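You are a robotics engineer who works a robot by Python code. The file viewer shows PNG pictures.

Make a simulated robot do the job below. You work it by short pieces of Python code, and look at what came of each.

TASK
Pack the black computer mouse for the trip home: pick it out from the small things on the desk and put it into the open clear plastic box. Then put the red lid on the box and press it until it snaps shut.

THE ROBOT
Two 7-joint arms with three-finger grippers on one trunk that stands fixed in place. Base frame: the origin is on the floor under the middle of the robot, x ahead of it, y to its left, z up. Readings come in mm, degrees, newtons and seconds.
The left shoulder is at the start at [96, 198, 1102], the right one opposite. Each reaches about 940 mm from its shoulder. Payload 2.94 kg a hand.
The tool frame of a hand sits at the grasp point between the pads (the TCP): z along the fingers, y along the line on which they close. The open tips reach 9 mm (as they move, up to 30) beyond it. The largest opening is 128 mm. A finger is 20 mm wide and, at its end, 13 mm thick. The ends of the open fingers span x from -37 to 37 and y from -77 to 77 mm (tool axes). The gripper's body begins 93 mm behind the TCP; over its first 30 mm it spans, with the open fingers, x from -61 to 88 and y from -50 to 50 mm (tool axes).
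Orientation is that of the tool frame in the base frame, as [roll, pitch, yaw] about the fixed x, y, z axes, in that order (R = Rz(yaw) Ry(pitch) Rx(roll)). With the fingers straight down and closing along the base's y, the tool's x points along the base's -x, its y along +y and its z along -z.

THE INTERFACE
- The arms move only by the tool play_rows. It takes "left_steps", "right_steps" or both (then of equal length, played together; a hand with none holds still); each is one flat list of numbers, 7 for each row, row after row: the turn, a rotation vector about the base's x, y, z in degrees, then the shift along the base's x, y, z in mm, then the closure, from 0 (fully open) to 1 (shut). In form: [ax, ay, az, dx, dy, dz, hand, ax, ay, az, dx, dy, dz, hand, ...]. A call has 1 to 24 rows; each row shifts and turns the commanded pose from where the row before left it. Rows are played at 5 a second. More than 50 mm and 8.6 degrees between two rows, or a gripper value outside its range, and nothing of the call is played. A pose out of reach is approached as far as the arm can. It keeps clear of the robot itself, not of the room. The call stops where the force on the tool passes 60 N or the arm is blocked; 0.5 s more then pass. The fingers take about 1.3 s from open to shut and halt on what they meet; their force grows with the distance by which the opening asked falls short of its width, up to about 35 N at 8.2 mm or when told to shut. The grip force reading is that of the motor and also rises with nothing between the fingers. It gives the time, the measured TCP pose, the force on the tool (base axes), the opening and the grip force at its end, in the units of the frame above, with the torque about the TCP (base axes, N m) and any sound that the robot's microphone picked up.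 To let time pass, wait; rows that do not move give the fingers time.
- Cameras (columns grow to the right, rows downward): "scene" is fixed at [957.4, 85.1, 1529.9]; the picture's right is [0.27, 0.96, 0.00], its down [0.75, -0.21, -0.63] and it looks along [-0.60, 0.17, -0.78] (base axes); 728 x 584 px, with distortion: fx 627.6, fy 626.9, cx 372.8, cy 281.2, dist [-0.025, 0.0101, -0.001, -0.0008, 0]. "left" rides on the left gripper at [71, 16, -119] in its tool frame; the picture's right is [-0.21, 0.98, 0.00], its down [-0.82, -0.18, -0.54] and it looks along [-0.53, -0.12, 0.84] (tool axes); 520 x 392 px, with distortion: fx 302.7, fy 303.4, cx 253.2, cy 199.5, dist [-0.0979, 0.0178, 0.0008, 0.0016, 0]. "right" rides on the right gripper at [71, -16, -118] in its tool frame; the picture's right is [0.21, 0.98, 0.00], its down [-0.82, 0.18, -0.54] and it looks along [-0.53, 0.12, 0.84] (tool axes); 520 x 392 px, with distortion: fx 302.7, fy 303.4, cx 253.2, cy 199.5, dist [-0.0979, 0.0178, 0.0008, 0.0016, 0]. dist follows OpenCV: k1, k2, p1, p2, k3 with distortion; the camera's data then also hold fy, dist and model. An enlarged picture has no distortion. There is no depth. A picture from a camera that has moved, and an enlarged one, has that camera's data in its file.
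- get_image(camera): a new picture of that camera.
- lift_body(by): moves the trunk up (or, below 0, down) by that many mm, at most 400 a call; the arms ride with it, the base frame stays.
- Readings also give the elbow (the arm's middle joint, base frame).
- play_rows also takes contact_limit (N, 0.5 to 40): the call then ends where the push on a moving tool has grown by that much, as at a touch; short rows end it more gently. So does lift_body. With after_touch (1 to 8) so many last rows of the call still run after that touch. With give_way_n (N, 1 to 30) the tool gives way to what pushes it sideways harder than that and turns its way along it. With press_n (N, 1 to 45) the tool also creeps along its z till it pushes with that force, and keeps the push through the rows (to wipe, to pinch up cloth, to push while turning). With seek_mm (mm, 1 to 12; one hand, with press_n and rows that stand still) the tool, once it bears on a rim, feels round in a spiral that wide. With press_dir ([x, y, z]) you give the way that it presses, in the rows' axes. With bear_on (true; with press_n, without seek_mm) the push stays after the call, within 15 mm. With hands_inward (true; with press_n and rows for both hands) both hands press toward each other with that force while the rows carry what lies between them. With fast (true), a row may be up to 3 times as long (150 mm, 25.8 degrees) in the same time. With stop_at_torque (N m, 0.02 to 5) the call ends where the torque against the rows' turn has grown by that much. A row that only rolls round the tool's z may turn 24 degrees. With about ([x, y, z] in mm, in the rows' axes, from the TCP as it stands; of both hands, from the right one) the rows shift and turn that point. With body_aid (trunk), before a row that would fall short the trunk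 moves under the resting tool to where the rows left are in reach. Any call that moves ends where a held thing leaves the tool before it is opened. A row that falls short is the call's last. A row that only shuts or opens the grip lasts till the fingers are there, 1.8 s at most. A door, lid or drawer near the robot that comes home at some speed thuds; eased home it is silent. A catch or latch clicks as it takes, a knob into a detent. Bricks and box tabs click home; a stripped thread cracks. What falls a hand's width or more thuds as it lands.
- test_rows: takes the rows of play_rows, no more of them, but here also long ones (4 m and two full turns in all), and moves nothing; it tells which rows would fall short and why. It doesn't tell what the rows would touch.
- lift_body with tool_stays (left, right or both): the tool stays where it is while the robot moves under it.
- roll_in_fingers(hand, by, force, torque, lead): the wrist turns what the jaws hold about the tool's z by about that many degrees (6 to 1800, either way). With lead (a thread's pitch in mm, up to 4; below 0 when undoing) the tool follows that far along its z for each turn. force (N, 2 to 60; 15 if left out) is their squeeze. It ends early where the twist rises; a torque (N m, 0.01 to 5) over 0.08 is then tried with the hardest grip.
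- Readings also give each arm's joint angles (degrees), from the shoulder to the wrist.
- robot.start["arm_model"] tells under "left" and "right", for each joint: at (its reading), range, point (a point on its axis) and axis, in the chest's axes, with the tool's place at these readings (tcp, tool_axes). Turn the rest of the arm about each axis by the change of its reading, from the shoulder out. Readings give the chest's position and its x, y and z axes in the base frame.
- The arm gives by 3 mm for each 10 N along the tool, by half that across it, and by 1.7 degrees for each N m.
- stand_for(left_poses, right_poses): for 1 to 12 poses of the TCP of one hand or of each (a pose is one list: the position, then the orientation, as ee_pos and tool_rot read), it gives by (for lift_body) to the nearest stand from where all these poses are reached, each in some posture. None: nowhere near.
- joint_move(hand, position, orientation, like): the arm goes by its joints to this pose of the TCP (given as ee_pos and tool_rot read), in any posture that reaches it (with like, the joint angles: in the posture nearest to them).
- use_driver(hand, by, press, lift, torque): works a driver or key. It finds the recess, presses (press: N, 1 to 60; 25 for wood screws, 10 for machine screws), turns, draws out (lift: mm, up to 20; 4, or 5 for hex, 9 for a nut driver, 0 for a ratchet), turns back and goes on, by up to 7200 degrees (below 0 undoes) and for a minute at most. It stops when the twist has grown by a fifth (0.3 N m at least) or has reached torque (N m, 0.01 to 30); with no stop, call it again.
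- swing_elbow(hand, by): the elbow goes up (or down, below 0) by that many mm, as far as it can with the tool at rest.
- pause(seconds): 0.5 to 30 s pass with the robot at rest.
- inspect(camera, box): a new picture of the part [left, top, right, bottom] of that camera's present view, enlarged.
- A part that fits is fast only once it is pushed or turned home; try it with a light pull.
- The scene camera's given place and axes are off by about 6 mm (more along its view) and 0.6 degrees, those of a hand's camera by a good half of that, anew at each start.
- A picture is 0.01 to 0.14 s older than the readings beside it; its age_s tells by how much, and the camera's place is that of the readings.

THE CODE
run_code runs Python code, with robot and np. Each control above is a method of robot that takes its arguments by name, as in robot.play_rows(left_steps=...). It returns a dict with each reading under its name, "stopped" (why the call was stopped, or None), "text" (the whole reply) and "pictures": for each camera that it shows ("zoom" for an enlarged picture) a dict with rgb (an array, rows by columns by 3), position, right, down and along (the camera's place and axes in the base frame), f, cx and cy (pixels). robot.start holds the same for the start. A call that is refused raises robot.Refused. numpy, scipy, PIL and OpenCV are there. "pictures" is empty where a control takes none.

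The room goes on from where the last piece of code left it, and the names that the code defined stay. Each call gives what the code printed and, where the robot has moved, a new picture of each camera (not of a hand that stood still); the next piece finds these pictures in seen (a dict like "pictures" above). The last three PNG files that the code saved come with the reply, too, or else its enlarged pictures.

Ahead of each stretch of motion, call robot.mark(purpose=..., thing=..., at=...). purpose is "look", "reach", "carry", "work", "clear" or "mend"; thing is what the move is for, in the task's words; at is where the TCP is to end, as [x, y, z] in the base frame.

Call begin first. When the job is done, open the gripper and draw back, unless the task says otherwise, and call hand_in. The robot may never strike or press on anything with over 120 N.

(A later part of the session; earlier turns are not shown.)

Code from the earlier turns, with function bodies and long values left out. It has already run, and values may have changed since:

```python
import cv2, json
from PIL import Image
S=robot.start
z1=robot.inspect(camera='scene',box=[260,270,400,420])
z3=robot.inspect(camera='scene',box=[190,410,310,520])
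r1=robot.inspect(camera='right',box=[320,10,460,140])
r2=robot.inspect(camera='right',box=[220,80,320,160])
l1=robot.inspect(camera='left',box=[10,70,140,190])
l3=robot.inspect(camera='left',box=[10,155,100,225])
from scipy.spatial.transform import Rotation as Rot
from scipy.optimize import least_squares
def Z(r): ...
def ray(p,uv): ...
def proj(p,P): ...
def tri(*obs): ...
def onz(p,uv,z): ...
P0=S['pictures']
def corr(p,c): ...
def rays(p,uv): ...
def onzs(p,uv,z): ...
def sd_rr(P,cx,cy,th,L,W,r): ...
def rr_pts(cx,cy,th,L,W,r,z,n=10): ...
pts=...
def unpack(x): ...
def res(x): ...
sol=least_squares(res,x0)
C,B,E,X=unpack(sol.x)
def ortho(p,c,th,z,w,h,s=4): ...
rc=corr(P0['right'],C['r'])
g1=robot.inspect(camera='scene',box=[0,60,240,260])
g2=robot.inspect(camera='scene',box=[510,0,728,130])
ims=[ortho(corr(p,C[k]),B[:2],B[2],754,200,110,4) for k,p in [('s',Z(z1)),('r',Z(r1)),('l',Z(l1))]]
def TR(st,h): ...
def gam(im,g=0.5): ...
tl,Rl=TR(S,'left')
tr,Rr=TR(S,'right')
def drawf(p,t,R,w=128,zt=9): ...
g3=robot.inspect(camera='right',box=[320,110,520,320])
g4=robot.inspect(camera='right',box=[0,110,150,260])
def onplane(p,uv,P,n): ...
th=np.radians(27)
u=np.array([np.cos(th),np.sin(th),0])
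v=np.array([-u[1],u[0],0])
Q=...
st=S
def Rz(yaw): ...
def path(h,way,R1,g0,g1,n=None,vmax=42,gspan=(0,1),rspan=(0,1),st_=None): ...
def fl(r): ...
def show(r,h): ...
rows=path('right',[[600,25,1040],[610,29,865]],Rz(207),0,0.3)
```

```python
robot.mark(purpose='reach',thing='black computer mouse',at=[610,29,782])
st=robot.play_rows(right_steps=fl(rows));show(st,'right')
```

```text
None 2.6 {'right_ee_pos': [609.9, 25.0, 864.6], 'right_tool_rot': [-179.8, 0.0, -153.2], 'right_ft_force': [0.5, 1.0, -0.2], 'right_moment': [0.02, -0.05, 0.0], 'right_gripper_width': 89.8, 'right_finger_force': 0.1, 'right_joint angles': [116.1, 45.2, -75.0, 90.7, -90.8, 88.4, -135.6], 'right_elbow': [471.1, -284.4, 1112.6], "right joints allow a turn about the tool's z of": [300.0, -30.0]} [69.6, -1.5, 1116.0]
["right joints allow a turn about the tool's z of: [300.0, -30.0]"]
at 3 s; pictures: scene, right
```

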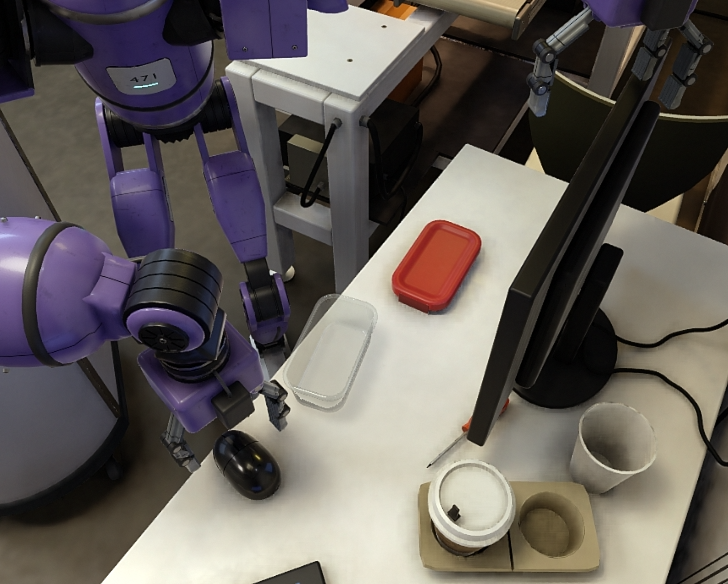

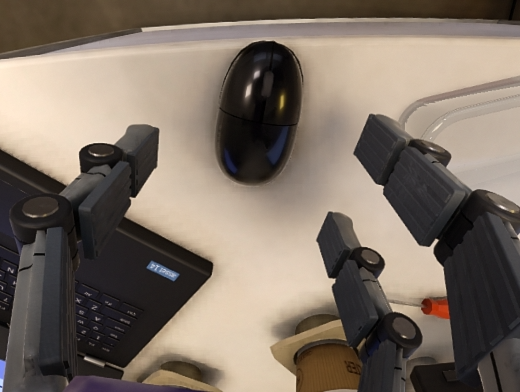

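```python
st1=st;P1=dict(seen)
t,R=TR(st,'right');p=seen['right'];print(R.T@(p['position']-t),R.T@p['right'],R.T@p['along'])
m1=robot.inspect(camera='right',box=[190,30,330,195])
m2=robot.inspect(camera='scene',box=[150,370,310,500])
m3=robot.inspect(camera='right',box=[300,90,520,270])
m4=robot.inspect(camera='right',box=[70,100,200,220])
Image.fromarray(np.hstack([gam(Z(m1)['rgb']),gam(Z(m4)['rgb'],.7),gam(Z(m3)['rgb'],.7)])).save('m.png')
Image.fromarray(gam(Z(m2)['rgb'],.7)).save('g1.png')
Image.fromarray(np.hstack([gam(ortho(q,(610,29),27,760,130,90,5),.6) for q in (Z(m1),corr(Z(m1),C['r']))])).save('g2.png')
```

```text
[  70.36  -14.62 -118.95] [ 0.21  0.98 -0.  ] [-0.53  0.12  0.84]
at 3 s; pictures: m.png, g1.png, g2.png
```

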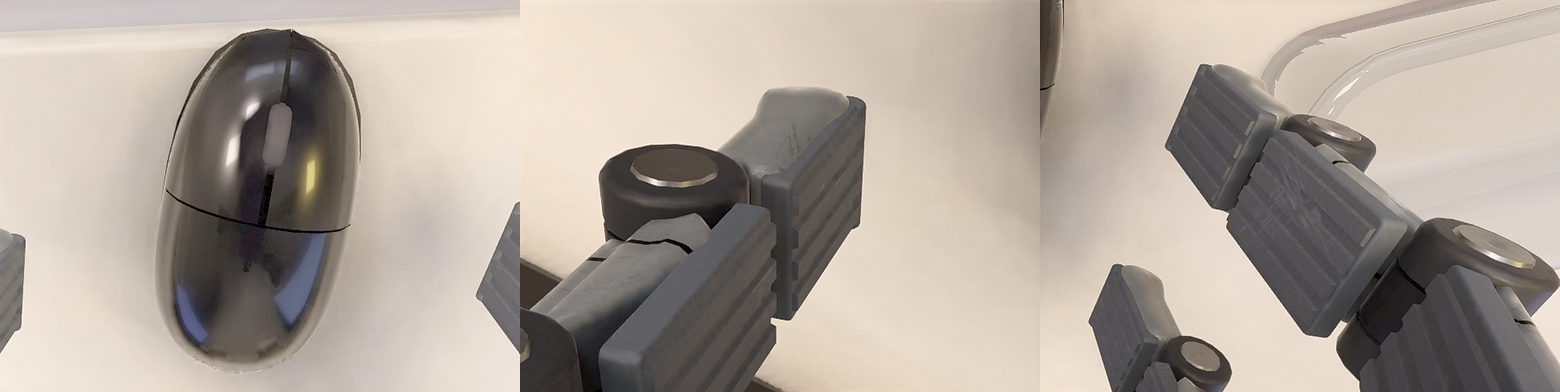

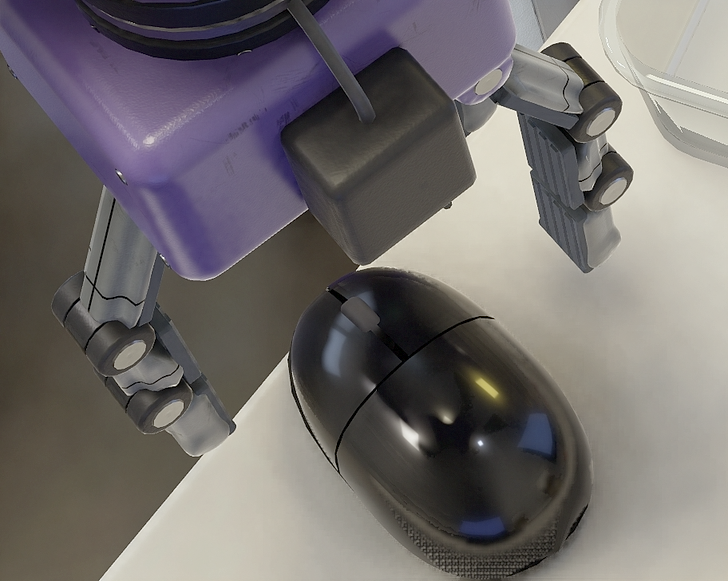

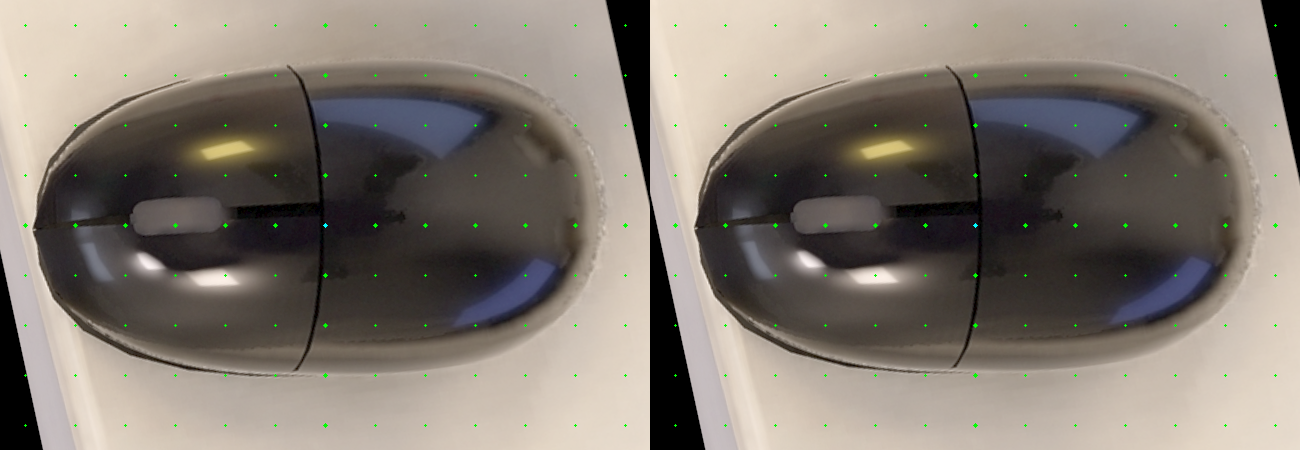

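```python
def camtcp(p,h):
    Rc=np.stack([p['right'],p['down'],p['along']],1)
    p0=P0[h];R0=Rz(180).as_matrix();M=R0.T@np.stack([p0['right'],p0['down'],p0['along']],1)
    R=Rc@M.T
    return p['position']-R@({'right':[71,-16,-118],'left':[71,16,-119]}[h]),Rot.from_matrix(R).as_euler('xyz',degrees=True)
print(camtcp(P0['right'],'right'),camtcp(P1['right'],'right'),camtcp(P1['right'],'right')[0]-camtcp(P0['right'],'right')[0],rows[:,3:6].sum(0))
pts['slot'].append(('r',Z(m1),(261,226)));pts['wheel'].append(('r',Z(m1),(279,135)))
pts['nose']=[('r',Z(m1),(292,31)),('r',Z(r2),(204,52))]
pts['lapc']=[('r',P1['right'],(213,263)),('r',P0['right'],(280,199)),('s',P0['scene'],(319,561))]
pts['fA']=[('r',Z(m3),(49,317)),('s',Z(m2),(584,272))]
pts['fB']=[('r',Z(m3),(73,266)),('s',Z(m2),(539,224))]
pts['thA']=[('r',Z(m4),(340,224)),('s',Z(m2),(236,428))]
def run():
    global sol,C,B,E,X
    x0=np.r_[np.zeros(18),[500,170,140,160,90,22,820],[0.7,430,755],np.concatenate([tri(*[(p,uv) for _,p,uv in ob])[0] for ob in pts.values()])]
    sol=least_squares(res,x0,loss='soft_l1',f_scale=2);C,B,E,X=unpack(sol.x)
    print(C,B,*zip(pts,X),sol.cost,sep='\n')
run()
for x in X[-3:]: print(R.T@(x-t))
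```

```text
(array([ 525.6 ,  -12.2 , 1130.79]), array([180.,   0., 180.])) (array([609.57,  26.69, 865.47]), array([-179.89,   -0.08, -153.14])) [  83.98   38.89 -265.32] [  87.2   40.4 -264.7]
{'s': array([ 3.14, -1.3 ,  1.83, -0.23,  0.78,  0.56]), 'r': array([-2.02,  1.55,  4.64,  0.12,  0.11,  0.01]), 'l': array([-2.11, -0.29, -1.89,  0.15, -0.31,  0.01])}
[499.04 172.37 144.27 164.58  91.54  26.93 812.51]
('slot', array([604.22,  25.45, 788.14]))
('wheel', array([583.04,  14.34, 781.37]))
('tip', array([682.51, 246.26, 765.69]))
('tip2', array([679.38, 252.78, 766.1 ]))
('t1', array([414.75, 297.55, 774.14]))
('t2', array([450.17, 332.01, 774.55]))
('t3', array([415.01, 297.3 , 753.21]))
('t4', array([450.49, 332.93, 752.89]))
('nose', array([562.21,   2.79, 760.9 ]))
('lapc', array([751.15,  88.26, 759.17]))
('fA', array([620.94,  79.45, 847.53]))
('fB', array([604.29,  70.91, 848.47]))
('thA', array([638.1 , -13.58, 848.77]))
34.11178763489305
[-34.4   43.68  16.91]
[-15.69  43.56  15.98]
[ -7.77 -47.09  15.99]
at 3 s; pictures: none, as the robot has not moved
```

```python
def toolcam(p,h,c=np.zeros(6)):
    t,e=camtcp(p,h);R=Rot.from_euler('xyz',e,degrees=True).as_matrix();q=corr(p,c)
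    q['position']=R.T@(q['position']-t)
    for k in ('right','down','along'): q[k]=R.T@q[k]
    return q
ey=np.array([0,1.,0]);ex=np.array([1.,0,0])
for cc in (np.zeros(6),C['r']):
  print('--')
  for p,w,uv in [(Z(g4),-64,[(344,68),(346,168),(246,141),(262,258)]),(Z(g3),64,[(309,56),(270,128),(396,116),(345,195),(212,233),(186,280)]),
               (Z(m4),-45,[(345,100),(340,224),(266,180),(272,319)]),(Z(m3),45,[(161,66),(125,148),(218,117),(173,208),(73,266),(49,317)])]:
    print(w,onplane(toolcam(p,'right',cc),uv,ey*w,ey)[:,[0,2]].round(1).tolist())
  for p,uv,x in [(P0['right'],[(26,161)],11),(P1['right'],[(101,150),(41,207)],11)]:
    print('joints',onplane(toolcam(p,'right',cc),uv,ex*x,ex).round(1).tolist())
Q=onplane(corr(Z(g2),C['s']),[(105,374),(131,269),(275,110),(100,460)],tl+Rl@[-11,0,0],Rl[:,0]);print((Q-tl)@Rl)
Q=onplane(corr(Z(g1),C['s']),[(599,424),(574,331),(400,240),(584,508)],tr+Rr@[-38,0,0],Rr[:,0]);print((Q-tr)@Rr)
Q=onplane(corr(Z(m2),C['s']),[(613,191),(600,122),(510,80),(584,272)],t+R@[-38,0,0],R[:,0]);print((Q-t)@R)
```

```text
--
-64 [[20.2, -9.3], [3.3, -10.8], [21.0, -36.9], [3.5, -37.1]]
64 [[42.7, 0.1], [23.0, -0.4], [43.2, -32.1], [25.5, -33.0], [-12.5, -0.7], [-31.8, -0.8]]
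-45 [[22.0, 1.1], [3.4, 1.6], [24.4, -29.5], [6.0, -27.5]]
45 [[42.5, 16.9], [22.1, 17.2], [42.6, -13.9], [23.5, -14.3], [-14.0, 17.7], [-33.6, 19.0]]
joints [[11.0, -86.4, -24.6]]
joints [[11.0, -66.4, -6.3], [11.0, -67.1, -47.8]]
--
-64 [[17.3, -8.3], [0.7, -9.7], [18.1, -35.4], [0.9, -35.5]]
64 [[38.5, 4.6], [18.6, 4.1], [39.0, -28.0], [21.0, -28.8], [-17.2, 3.9], [-36.8, 3.7]]
-45 [[19.7, 0.3], [1.7, 0.9], [22.0, -29.4], [4.2, -27.3]]
45 [[38.3, 22.1], [17.5, 22.4], [38.3, -9.2], [18.8, -9.5], [-19.0, 22.9], [-38.9, 24.2]]
joints [[11.0, -82.7, -27.6]]
joints [[11.0, -64.1, -10.4], [11.0, -64.7, -49.3]]
[[ -11.    -77.12  -32.7 ]
 [ -11.    -77.15  -67.75]
 [ -11.    -44.07 -110.31]
 [ -11.    -71.19   -0.24]]
[[ -38.     72.81  -33.38]
 [ -38.     73.39  -68.35]
 [ -38.     38.77 -107.23]
 [ -38.     61.7    -1.52]]
[[ -38.     55.05  -18.89]
 [ -38.     55.63  -54.79]
 [ -38.     35.57 -100.6 ]
 [ -38.     41.83    8.94]]
at 3 s; pictures: none, as the robot has not moved
```

```python
CMD={'right':[np.array([609.7,26.2,865.2]),Rz(207)]}
def cst(h): return {h+'_ee_pos':CMD[h][0],h+'_tool_rot':CMD[h][1].as_euler('xyz',degrees=True)}
def adv(h,rows):
    for r in np.asarray(rows).reshape(-1,7):
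        CMD[h][0]=CMD[h][0]+r[3:6];CMD[h][1]=Rot.from_rotvec(r[:3],degrees=True)*CMD[h][1]
def go(h,rows,**k):
    global st
    st=robot.play_rows(**{h+'_steps':fl(rows)},**k);adv(h,rows);show(st,h);print('cmd',CMD[h][0],CMD[h][1].as_euler('xyz',degrees=True));return st
robot.mark(purpose='reach',thing='black computer mouse',at=[611,29,780])
go('right',path('right',[[611,29,830],[611,29,780]],Rz(208.2),.3,.3,n=6,st_=cst('right')));
```

```text
None 4.2 {'right_ee_pos': [610.5, 29.3, 780.1], 'right_tool_rot': [-179.9, -0.2, -151.7], 'right_ft_force': [0.1, -0.1, -0.5], 'right_moment': [-0.01, -0.01, 0.01], 'right_gripper_width': 89.8, 'right_finger_force': 0.0, 'right_joint angles': [109.9, 41.8, -78.4, 87.5, -96.7, 82.3, -137.8], 'right_elbow': [474.4, -273.9, 1069.2], "right joints allow a turn about the tool's z of": [310.0, -30.0]} [69.7, -1.4, 1116.0]
["right joints allow a turn about the tool's z of: [310.0, -30.0]"]
cmd [611.  29. 780.] [-180.    -0.  -151.8]
at 4 s; pictures: scene, right
```

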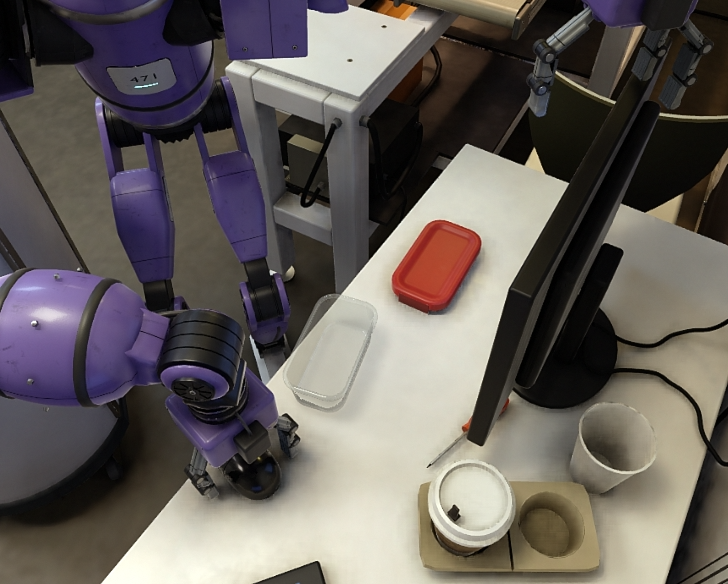

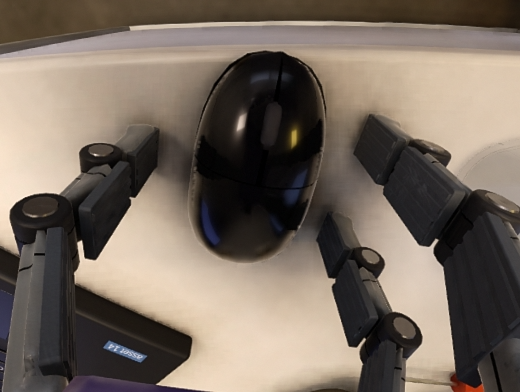

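```python
st2=st;P2=dict(seen)
n1=robot.inspect(camera='right',box=[150,40,380,280])
n2=robot.inspect(camera='scene',box=[170,400,320,515])
Image.fromarray(np.hstack([gam(cv2.resize(Z(n2)['rgb'],(491,392)),.7),gam(Z(n1)['rgb'],.6)])).save('m.png')
Image.fromarray(gam(Z(n2)['rgb'],.7)).save('g1.png')
print(camtcp(P2['right'],'right'))
```

```text
(array([612.41,  31.24, 780.24]), array([-179.76,   -0.23, -151.53]))
at 4 s; pictures: m.png, g1.png
```

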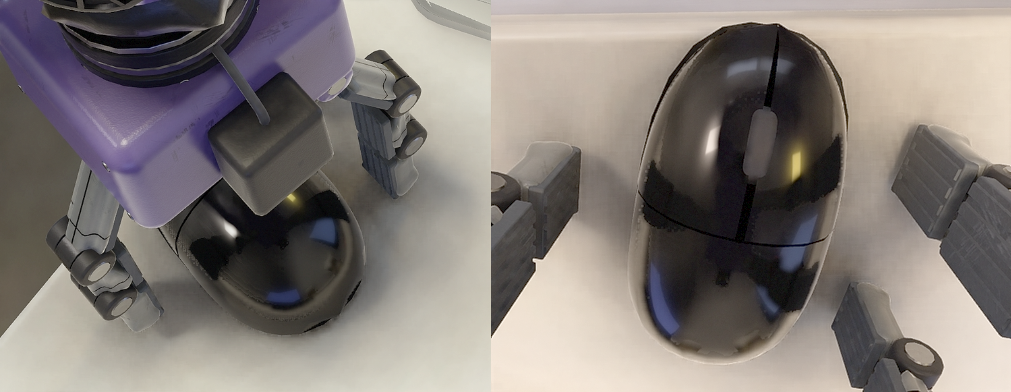

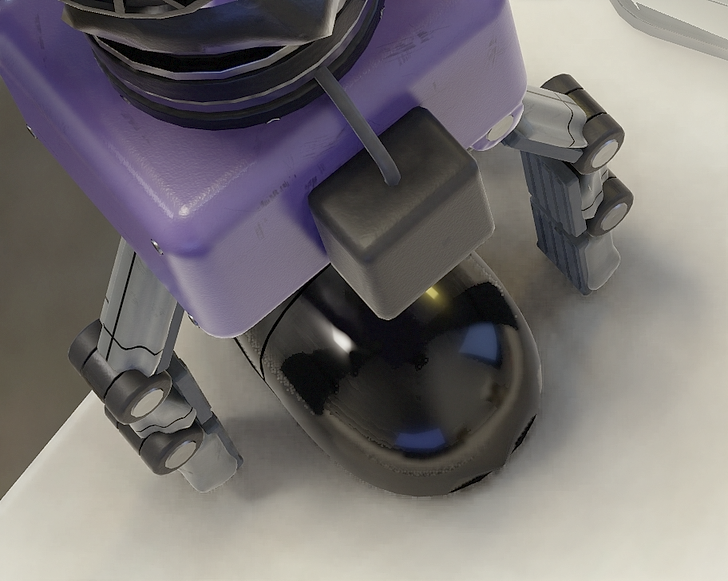

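```python
go('right',[[0,0,0,0,0,0,.46],[0,0,0,0,0,0,.54],[0,0,0,0,0,0,.61]]);
```

```text
None 5.7 {'right_ee_pos': [610.5, 29.6, 780.3], 'right_tool_rot': [179.9, 0.0, -151.7], 'right_ft_force': [-0.1, -0.4, 0.7], 'right_mean force': [-0.25, -0.1, 0.27], 'right_moment': [0.0, 0.03, -0.03], 'right_gripper_width': 60.2, 'right_finger_force': 32.0, 'right_joint angles': [109.9, 42.0, -78.3, 87.7, -96.8, 82.1, -137.8], 'right_elbow': [472.3, -272.7, 1070.0], "right joints allow a turn about the tool's z of": [310.0, -30.0]} [69.7, -1.4, 1116.0]
["right joints allow a turn about the tool's z of: [310.0, -30.0]"]
cmd [611.  29. 780.] [-180.    -0.  -151.8]
at 6 s; pictures: scene, right
```

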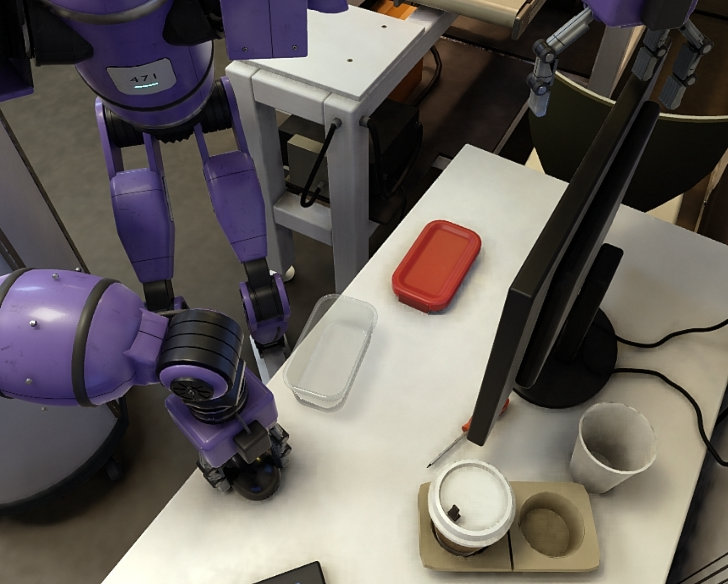

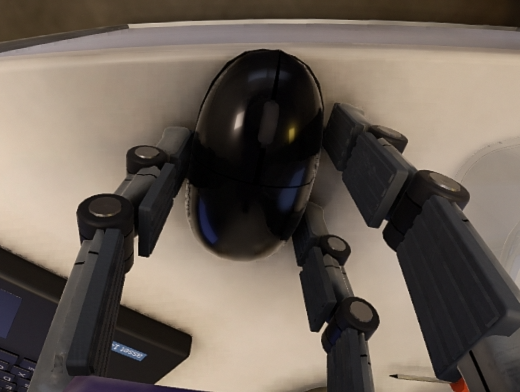

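```python
st3=st;P3=dict(seen)
rows=path('right',[[611,29,880],[611,29,900],[520,146,900],[499,173,866]],Rz(144.3),.61,.61,n=14,rspan=(0.08,1),st_=cst('right'))
print(np.c_[CMD['right'][0]+np.cumsum(rows[:,3:6],0),rows[:,2]])
robot.mark(purpose='carry',thing='black computer mouse',at=[499,173,832])
go('right',rows);
```

```text
[[611.    29.   783.9   -0.  ]
 [610.98  29.03 794.8   -0.85]
 [610.77  29.3  811.55  -2.83]
 [609.65  30.73 832.89  -4.47]
 [605.37  36.24 856.71  -5.75]
 [594.23  50.57 876.59  -6.67]
 [577.99  71.44 886.63  -7.23]
 [560.66  93.72 889.8   -7.43]
 [543.94 115.23 889.02  -7.27]
 [528.78 134.72 885.66  -6.75]
 [516.02 151.12 880.51  -5.88]
 [506.47 163.4  874.33  -4.64]
 [500.79 170.69 868.57  -3.05]
 [499.   173.   866.    -1.1 ]]
None 8.8 {'right_ee_pos': [500.1, 174.3, 867.5], 'right_tool_rot': [179.8, 0.0, 144.4], 'right_ft_force': [0.3, -0.4, -1.0], 'right_moment': [-0.01, -0.02, 0.03], 'right_gripper_width': 60.2, 'right_finger_force': 31.0, 'right_joint angles': [117.8, 26.3, -72.7, 93.5, -94.4, 92.1, -51.9], 'right_elbow': [478.0, -165.4, 1095.0], "right joints allow a turn about the tool's z of": [230.0, -80.0]} [69.6, -0.2, 1116.7]
["right joints allow a turn about the tool's z of: [230.0, -80.0]"]
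cmd [499. 173. 866.] [180.    0.  144.3]
at 9 s; pictures: scene, right
```

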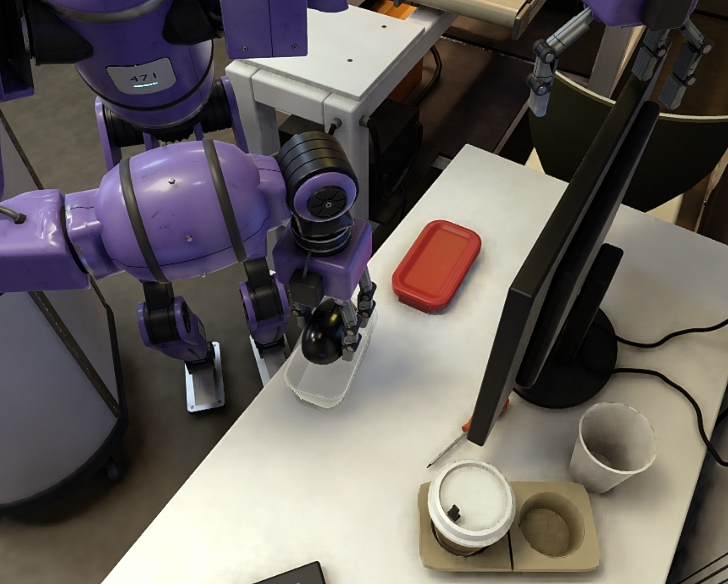

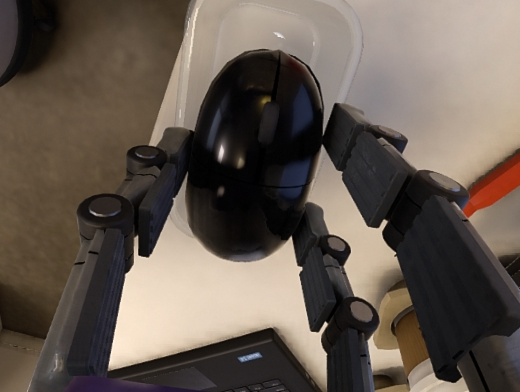

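```python
st4=st;P4=dict(seen)
o1=robot.inspect(camera='right',box=[150,0,380,170])
o2=robot.inspect(camera='right',box=[150,110,380,280])
o3=robot.inspect(camera='scene',box=[260,270,400,420])
Image.fromarray(np.hstack([gam(Z(o1)['rgb'],.8),gam(Z(o2)['rgb'],.8)])).save('m.png')
Image.fromarray(gam(Z(o3)['rgb'],.7)).save('g1.png')
o4=robot.inspect(camera='left',box=[0,60,150,200])
Image.fromarray(np.hstack([gam(Z(o4)['rgb'],.8),cv2.resize(ortho(corr(P4['right'],C['r']),B[:2],B[2],B[6],200,130,3),(603,392))])).save('g2.png')
print(camtcp(P4['right'],'right'))
```

```text
(array([500.93, 174.09, 867.06]), array([179.75,   0.  , 144.57]))
at 9 s; pictures: m.png, g1.png, g2.png
```

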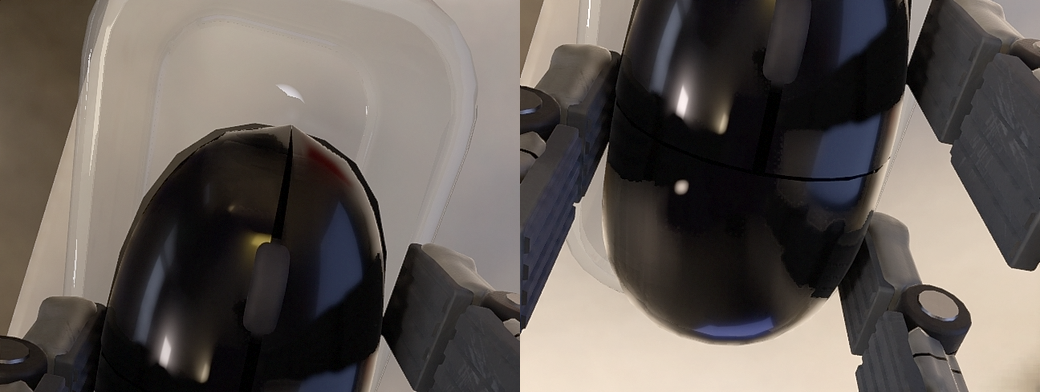

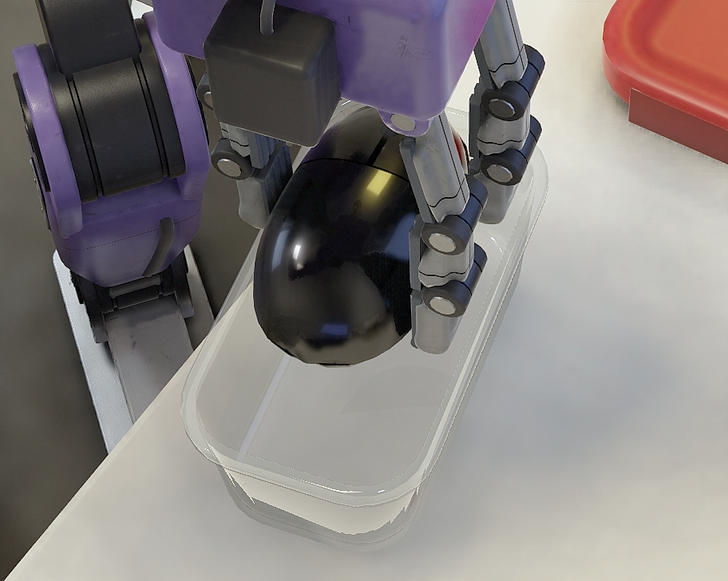

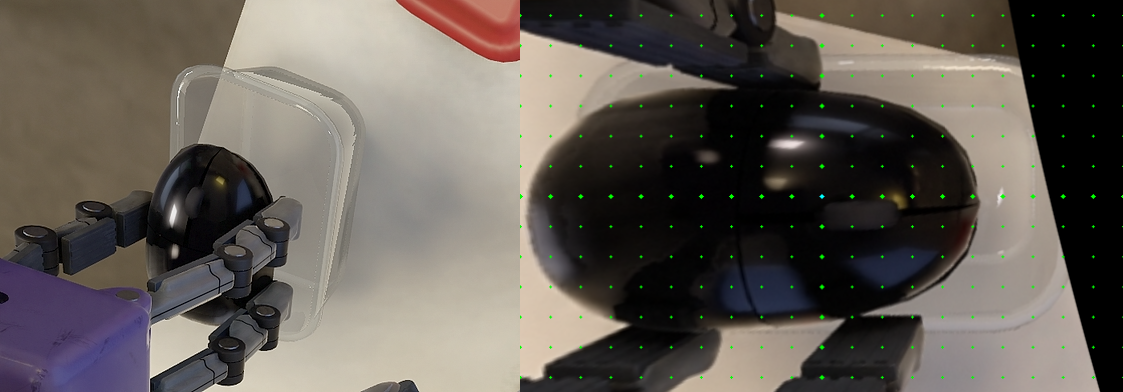

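```python
rows=[[0,0,0,-.5,-.5,-8,.61],[0,0,0,-.5,-.5,-10,.61],[0,0,0,0,0,-8,.61]]+[[0,0,0,0,0,-2.5,.61]]*8
go('right',rows,contact_limit=2.5);print(camtcp(st['pictures']['right'],'right') if st['pictures'] else '')
```

```text
stopped in row 5 (right hand): the force on the tool changed by as much as was asked; the commanded pose now lies on the row's line, as far along as the tool got 10.8 {'right_ee_pos': [499.3, 174.4, 839.3], 'right_tool_rot': [179.8, 0.0, 144.6], 'right_ft_force': [-0.1, -0.6, 0.7], 'right_moment': [-0.01, 0.06, -0.02], 'right_gripper_width': 60.2, 'right_finger_force': 31.2, 'right_joint angles': [115.7, 25.8, -74.4, 93.3, -96.6, 90.2, -52.2], 'right_elbow': [483.0, -166.5, 1078.6], "right joints allow a turn about the tool's z of": [230.0, -120.0]} [69.5, -0.2, 1116.7]
["right joints allow a turn about the tool's z of: [230.0, -120.0]", "stopped in row 5 (right hand): the force on the tool changed by as much as was asked; the commanded pose now lies on the row's line, as far along as the tool got"]
cmd [498. 172. 820.] [180.    0.  144.3]
at 11 s; pictures: scene, right
```

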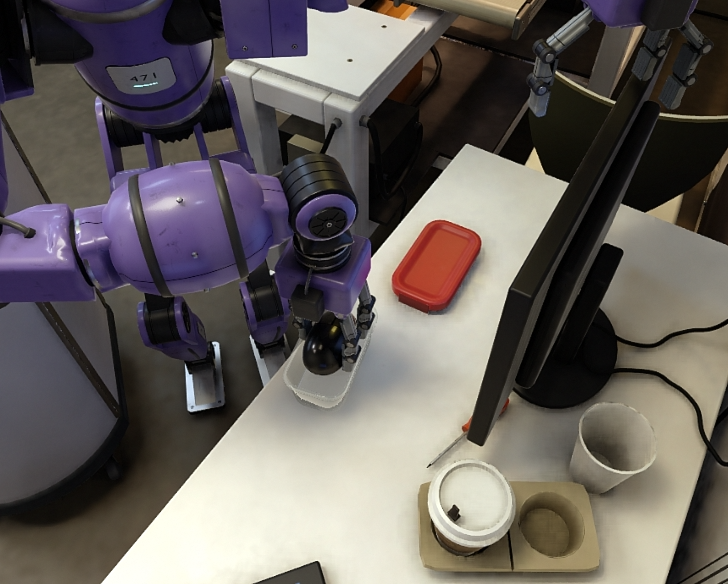

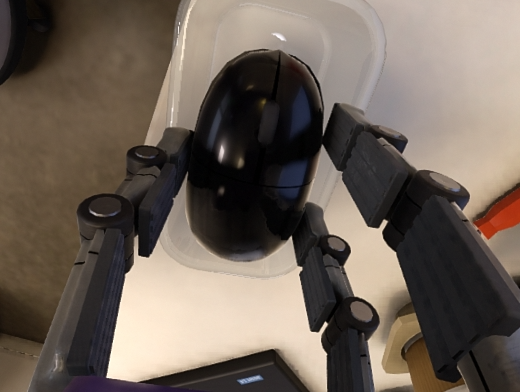

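```python
CMD['right'][0]=np.array([498,172,838.])
st5=st;P5=dict(seen)
q1=robot.inspect(camera='right',box=[140,0,400,200])
q2=robot.inspect(camera='right',box=[140,110,400,300])
q3=robot.inspect(camera='scene',box=[275,295,395,410])
q4=robot.inspect(camera='left',box=[10,70,125,190])
Image.fromarray(np.hstack([gam(Z(q1)['rgb'],.8),gam(Z(q2)['rgb'],.8)])).save('m.png')
Image.fromarray(gam(Z(q3)['rgb'],.7)).save('g1.png')
Image.fromarray(cv2.resize(gam(Z(q4)['rgb'],.8),None,fx=2,fy=2,interpolation=cv2.INTER_CUBIC)).save('g2.png')
print(camtcp(P5['right'],'right'))
```

```text
(array([501.04, 173.51, 839.06]), array([179.85,  -0.06, 144.67]))
at 11 s; pictures: m.png, g1.png, g2.png
```

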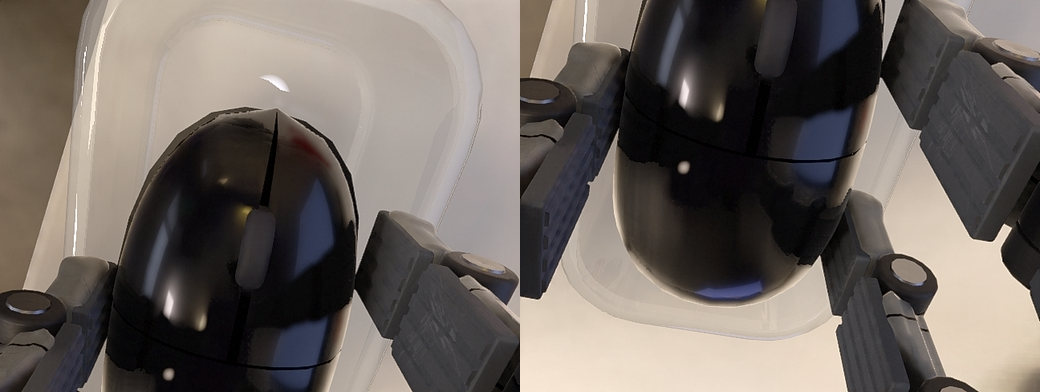

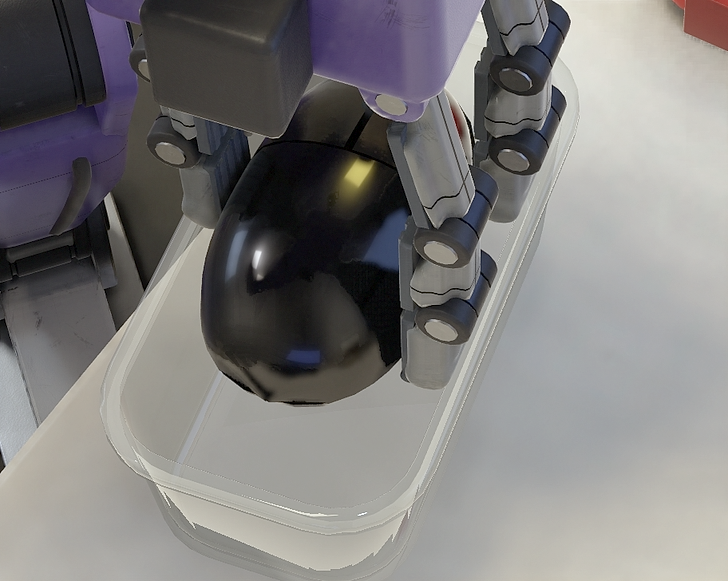

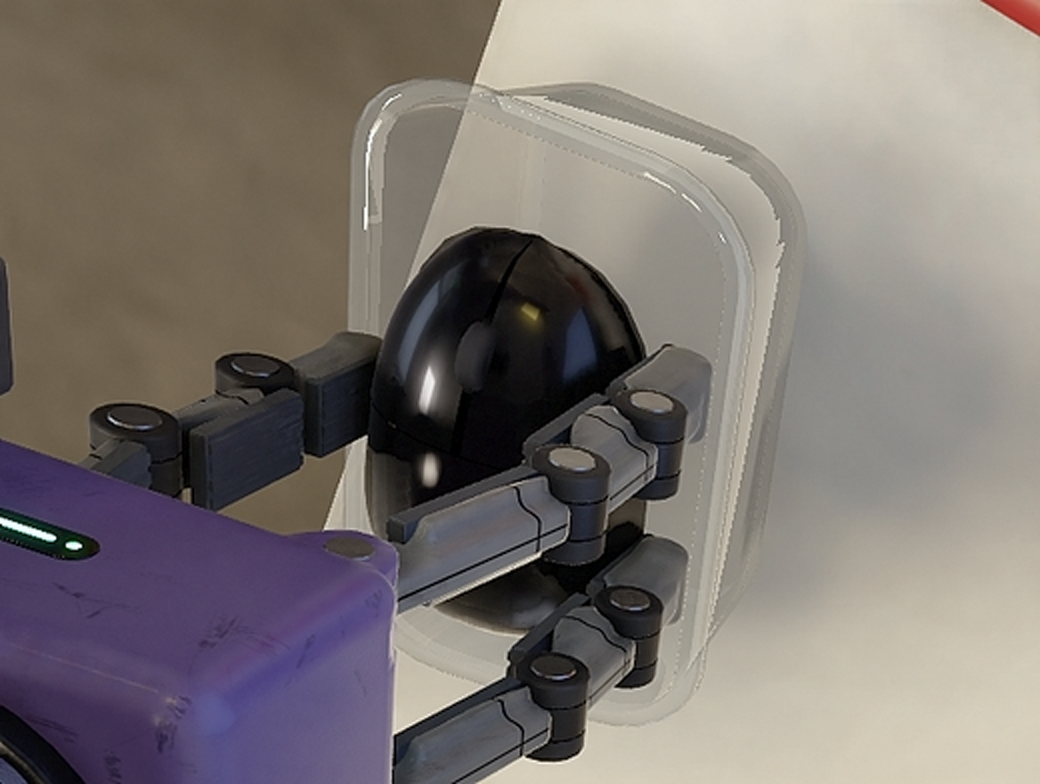

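```python
s_=corr(Z(q3),C['s']);l_=corr(Z(q4),C['l']);r_=corr(Z(q1),C['r'])
print('nose',tri((l_,(533/2,238/2)),(r_,(276,111))))
print('wheel',tri((l_,(473/2,358/2)),(r_,(256,250))))
print('f1 tip',tri((l_,(668/2,346/2)),(r_,(384,211))))
print('f1 knuckle',tri((l_,(651/2,402/2)),(r_,(483,259))))
print('th knuckle',tri((l_,(254/2,366/2)),(r_,(28,301))))
print(q4.keys())
r=robot.pause(seconds=0.5);show(r,'right')
```

```text
nose (array([454.1, 202.8, 820.5]), [0.4, 0.4])
wheel (array([473.3, 189.3, 843. ]), [0.2, 0.2])
f1 tip (array([484.7, 219.3, 818.4]), [0.3, 0.3])
f1 knuckle (array([489.9, 229.4, 850.7]), [0.5, 0.5])
th knuckle (array([463.3, 142.7, 847.8]), [0.2, 0.2])
dict_keys(['stopped', 'text', '2.98 times; it has an f, cx and cy of its own', 'pictures'])
None 11.3 {'right_ee_pos': [499.3, 174.4, 839.3], 'right_tool_rot': [179.9, 0.0, 144.5], 'right_ft_force': [0.6, 1.3, 0.6], 'right_mean force': [-0.09, 0.31, 0.53], 'right_moment': [0.02, 0.04, 0.0], 'right_gripper_width': 60.2, 'right_finger_force': 31.3, 'right_joint angles': [115.7, 25.8, -74.4, 93.3, -96.6, 90.2, -52.2], 'right_elbow': [483.0, -166.5, 1078.6]} [69.5, -0.2, 1116.7]
[]
at 11 s; pictures: scene
```

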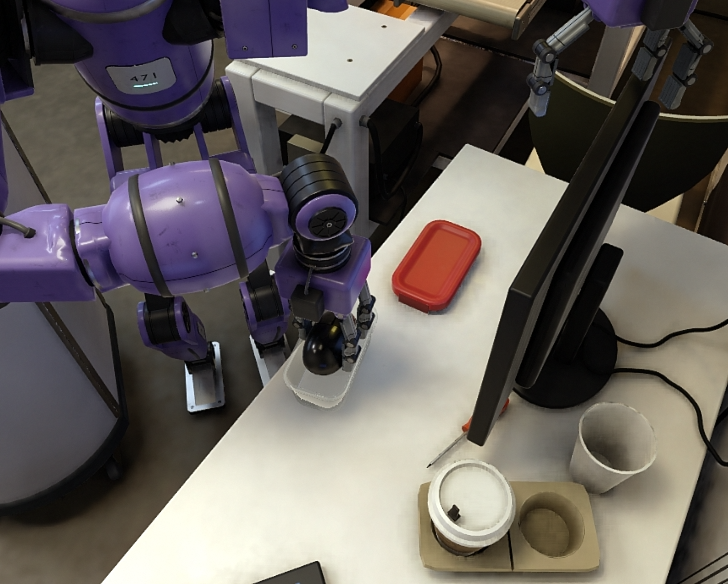

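```python
robot.mark(purpose='clear',thing='black computer mouse',at=[498,172,839])
go('right',[[0,0,0,0,0,.5,.55],[0,0,0,0,0,0,.52],[0,0,0,0,0,0,.46]]);
print(robot.test_rows(right_steps=[0,0,0,0,0,30,0, 0,0,-10,-126,206,0,0, 0,0,0,0,0,-95,0, 0,0,0,0,0,90,0, 0,0,10,126,-206,0,0, 0,0,0,0,0,-45,0])['text'])
```

```text
None 12.3 {'right_ee_pos': [499.4, 174.3, 839.3], 'right_tool_rot': [179.9, 0.0, 144.1], 'right_ft_force': [0.5, -0.9, 0.5], 'right_mean force': [0.14, -0.27, 0.12], 'right_moment': [-0.04, 0.01, 0.0], 'right_gripper_width': 68.8, 'right_finger_force': 0.0, 'right_joint angles': [115.7, 25.8, -74.4, 93.2, -96.6, 90.3, -51.8], 'right_elbow': [483.0, -166.5, 1078.6], "right joints allow a turn about the tool's z of": [230.0, -120.0]} [69.6, -0.2, 1116.7]
["right joints allow a turn about the tool's z of: [230.0, -120.0]", 'heard: click']
cmd [498.  172.  838.5] [180.    0.  144.3]
right hand would fall short: row 2, 3, 4 (row 2: the arm would meet the robot's body; short by 48.0 mm and 2.0 degrees; another posture of the arm reaches the last pose; with body_aid the robot looks for a place from which the rows are in reach)
at 12 s; pictures: scene, right
```

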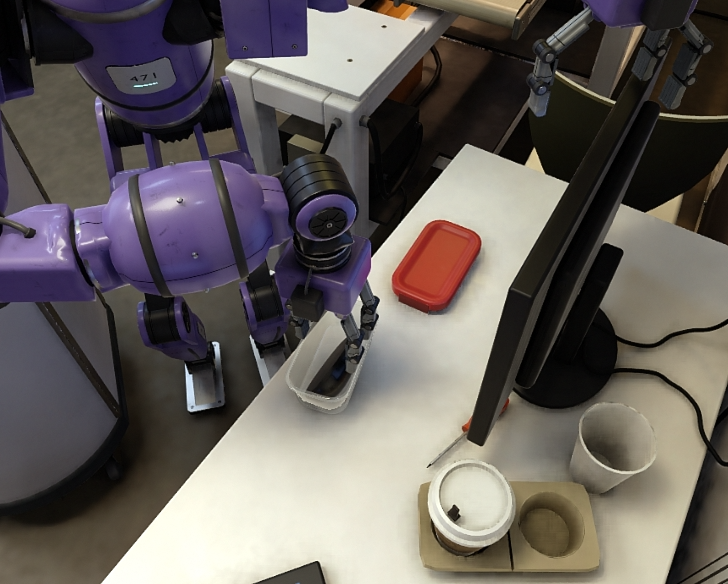

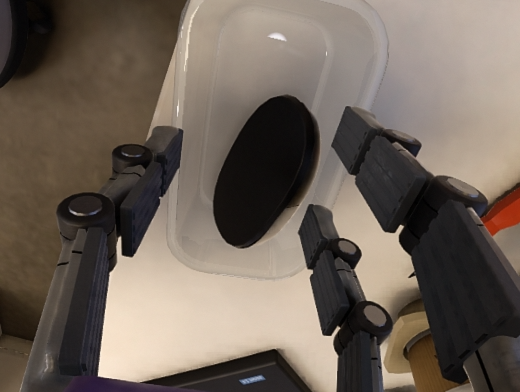

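```python
st6=st;P6=dict(seen)
w1=robot.inspect(camera='right',box=[170,80,360,260])
w2=robot.inspect(camera='right',box=[130,0,420,290])
w3=robot.inspect(camera='scene',box=[275,305,395,420])
w4=robot.inspect(camera='left',box=[10,70,125,190])
Image.fromarray(np.hstack([gam(Z(w1)['rgb'],.6),gam(Z(w2)['rgb'],.8)])).save('m.png')
Image.fromarray(gam(Z(w3)['rgb'],.7)).save('g1.png')
Image.fromarray(cv2.resize(gam(Z(w4)['rgb'],.7),None,fx=2,fy=2,interpolation=cv2.INTER_CUBIC)).save('g2.png')
print(camtcp(P6['right'],'right'))
```

```text
(array([499.39, 174.46, 840.36]), array([179.86,  -0.14, 144.22]))
at 12 s; pictures: m.png, g1.png, g2.png
```

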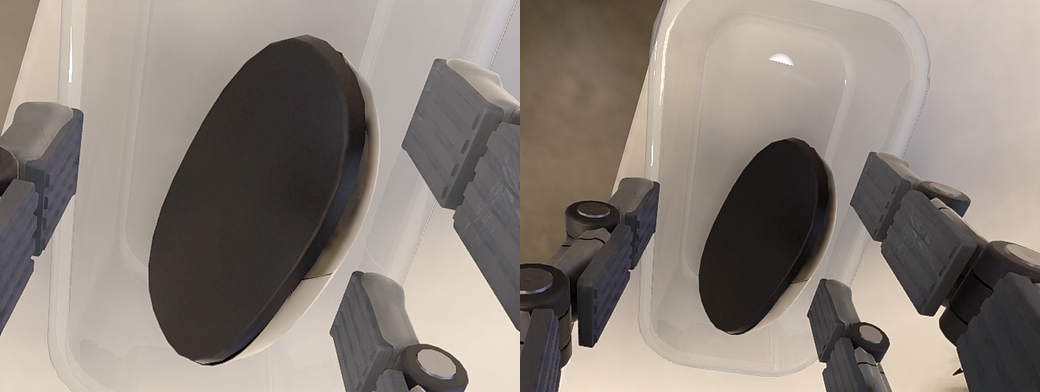

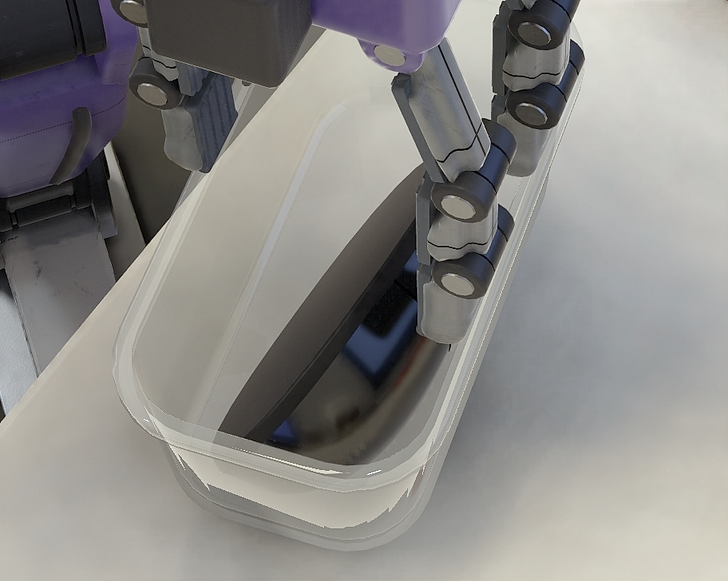

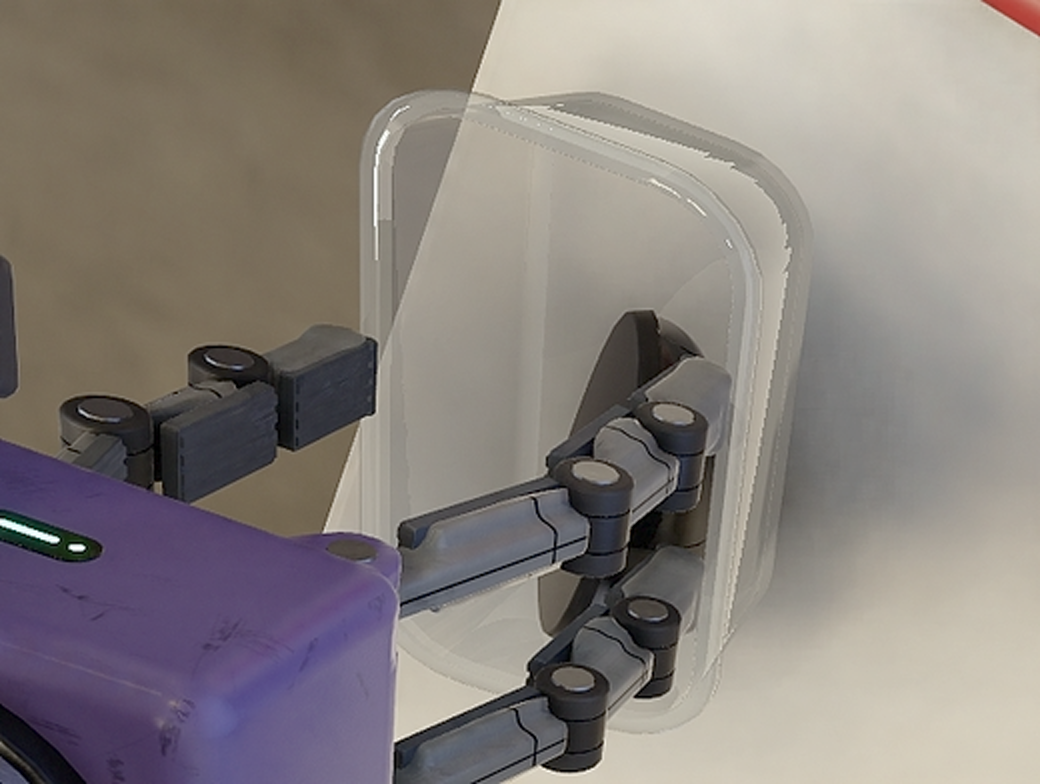

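```python
w5=robot.inspect(camera='right',box=[170,80,360,260])
print(np.abs(cv2.GaussianBlur(Z(w5)['rgb'],(5,5),0).astype(int)-cv2.GaussianBlur(Z(w1)['rgb'],(5,5),0)).max())
obs=[(corr(Z(w1),C['r']),[(302,36),(275,43),(255,56),(232,81),(207,118),(184,160),(164,203),(152,235),(148,265),(150,305),(161,335),(179,355),(200,361),(228,349),(257,322),(288,281),(318,230),(338,182),(347,140),(347,104),(338,76),(322,52)]),
(corr(Z(w3),C['s']),[(419,165),(390,194),(350,240),(310,290),(275,338),(245,385),(220,427),(250,432),(285,388),(330,330),(375,272),(412,224)]),
(corr(Z(w4),C['l']),np.array([(628,312),(610,337),(594,370),(577,420),(539,590),(542,625),(552,635),(570,605),(638,330),(637,380)])/2)]
def mres(x):
    Rm=Rot.from_euler('xyz',x[3:6],degrees=True).as_matrix();r=[]
    s=np.linspace(0,2*np.pi,400);cx_=np.sign(np.cos(s))*np.abs(np.cos(s))**(2/x[8]);cy_=np.sign(np.sin(s))*np.abs(np.sin(s))**(2/x[8])
    Q=x[:3]+np.c_[x[6]*cx_,x[7]*cy_*(1+x[9]*cx_),0*s]@Rm.T
    mres.Q=Q
    for p,uv in obs:
        q=proj(p,Q).astype(np.float32)
        r+=[cv2.pointPolygonTest(q,(float(a),float(b)),True)*np.linalg.norm(x[:3]-p['position'])/p['f'] for a,b in uv]
    return np.r_[r,(x[6]-52)/2,(x[7]-28)/2]
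sm=least_squares(mres,[515,165,785,-40,0,140,52,28,2.4,0.0],diff_step=None,jac=lambda x:np.stack([(mres(x+e*1e-2)-mres(x-e*1e-2))/2e-2 for e in np.eye(10)],1))
mres(sm.x);print(sm.x,sm.cost,mres.Q[:,2].max(),mres.Q[:,2].min())
Image.fromarray(np.vstack([gam(ortho(corr(Z(w),C[k]),B[:2],B[2],B[6],200,120,3),.7) for k,w in [('r',w2),('s',w3),('l',w4)]])).save('b.png')
```

```text
14
[515.89 163.65 792.89 -59.16  -9.18 129.58  52.69  30.01   2.51  -0.05] 9.439719142766382 820.1327949360227 764.5114649417504
at 12 s; pictures: b.png
```

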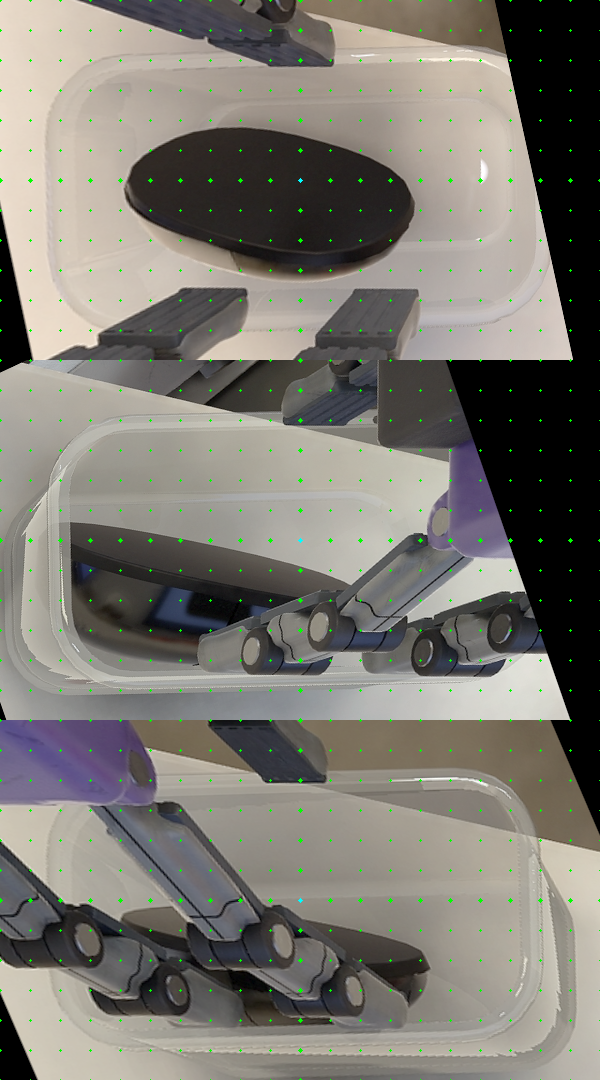

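```python
th=np.radians(144.3);u=np.array([np.cos(th),np.sin(th),0]);v=np.array([-u[1],u[0],0])
mc=np.array([515.9,163.65,0])+5*u
off=np.array([1.5,2.0,0])   # measured minus commanded
def tcp_for(lat,ztip): return mc+v*(lat-34.4)+[0,0,ztip+22.3]-off
c0=CMD['right'][0].copy()
W=[c0,c0+[0,0,4]-3*v-1*u,tcp_for(20,822)+4*u,tcp_for(7,819),tcp_for(-3,813.5),tcp_for(-11,812),tcp_for(-16,810),tcp_for(-21,807),tcp_for(-25,803.5),tcp_for(-27,800)]
d=np.diff(W,axis=0);print(np.array(W))
rows=np.c_[np.zeros((len(d),3)),d,np.full(len(d),.46)]
robot.mark(purpose='mend',thing='black computer mouse',at=[round(float(x)) for x in W[-1]])
go('right',rows,contact_limit=9);
```

```text
[[498.   172.   838.5 ]
 [500.56 173.85 842.5 ]
 [515.49 178.6  844.3 ]
 [526.33 186.82 841.3 ]
 [532.16 194.94 835.8 ]
 [536.83 201.44 834.3 ]
 [539.75 205.5  832.3 ]
 [542.67 209.56 829.3 ]
 [545.   212.81 825.8 ]
 [546.17 214.43 822.3 ]]
stopped in row 9 (right hand): the force on the tool changed by as much as was asked; the commanded pose now lies on the row's line, as far along as the tool got 16.3 {'right_ee_pos': [546.7, 214.3, 828.3], 'right_tool_rot': [-179.6, 0.0, 144.1], 'right_ft_force': [-0.2, -0.1, -0.4], 'right_moment': [0.03, -0.01, 0.02], 'right_gripper_width': 68.8, 'right_finger_force': 0.0, 'right_joint angles': [117.4, 18.1, -75.0, 75.9, -96.7, 89.0, -61.2], 'right_elbow': [473.4, -112.4, 1078.6], "right joints allow a turn about the tool's z of": [240.0, -60.0]} [69.4, -0.3, 1116.7]
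["right joints allow a turn about the tool's z of: [240.0, -60.0]", 'heard: click', "stopped in row 9 (right hand): the force on the tool changed by as much as was asked; the commanded pose now lies on the row's line, as far along as the tool got"]
cmd [546.17 214.43 822.3 ] [180.    0.  144.3]
at 16 s; pictures: scene, right
```

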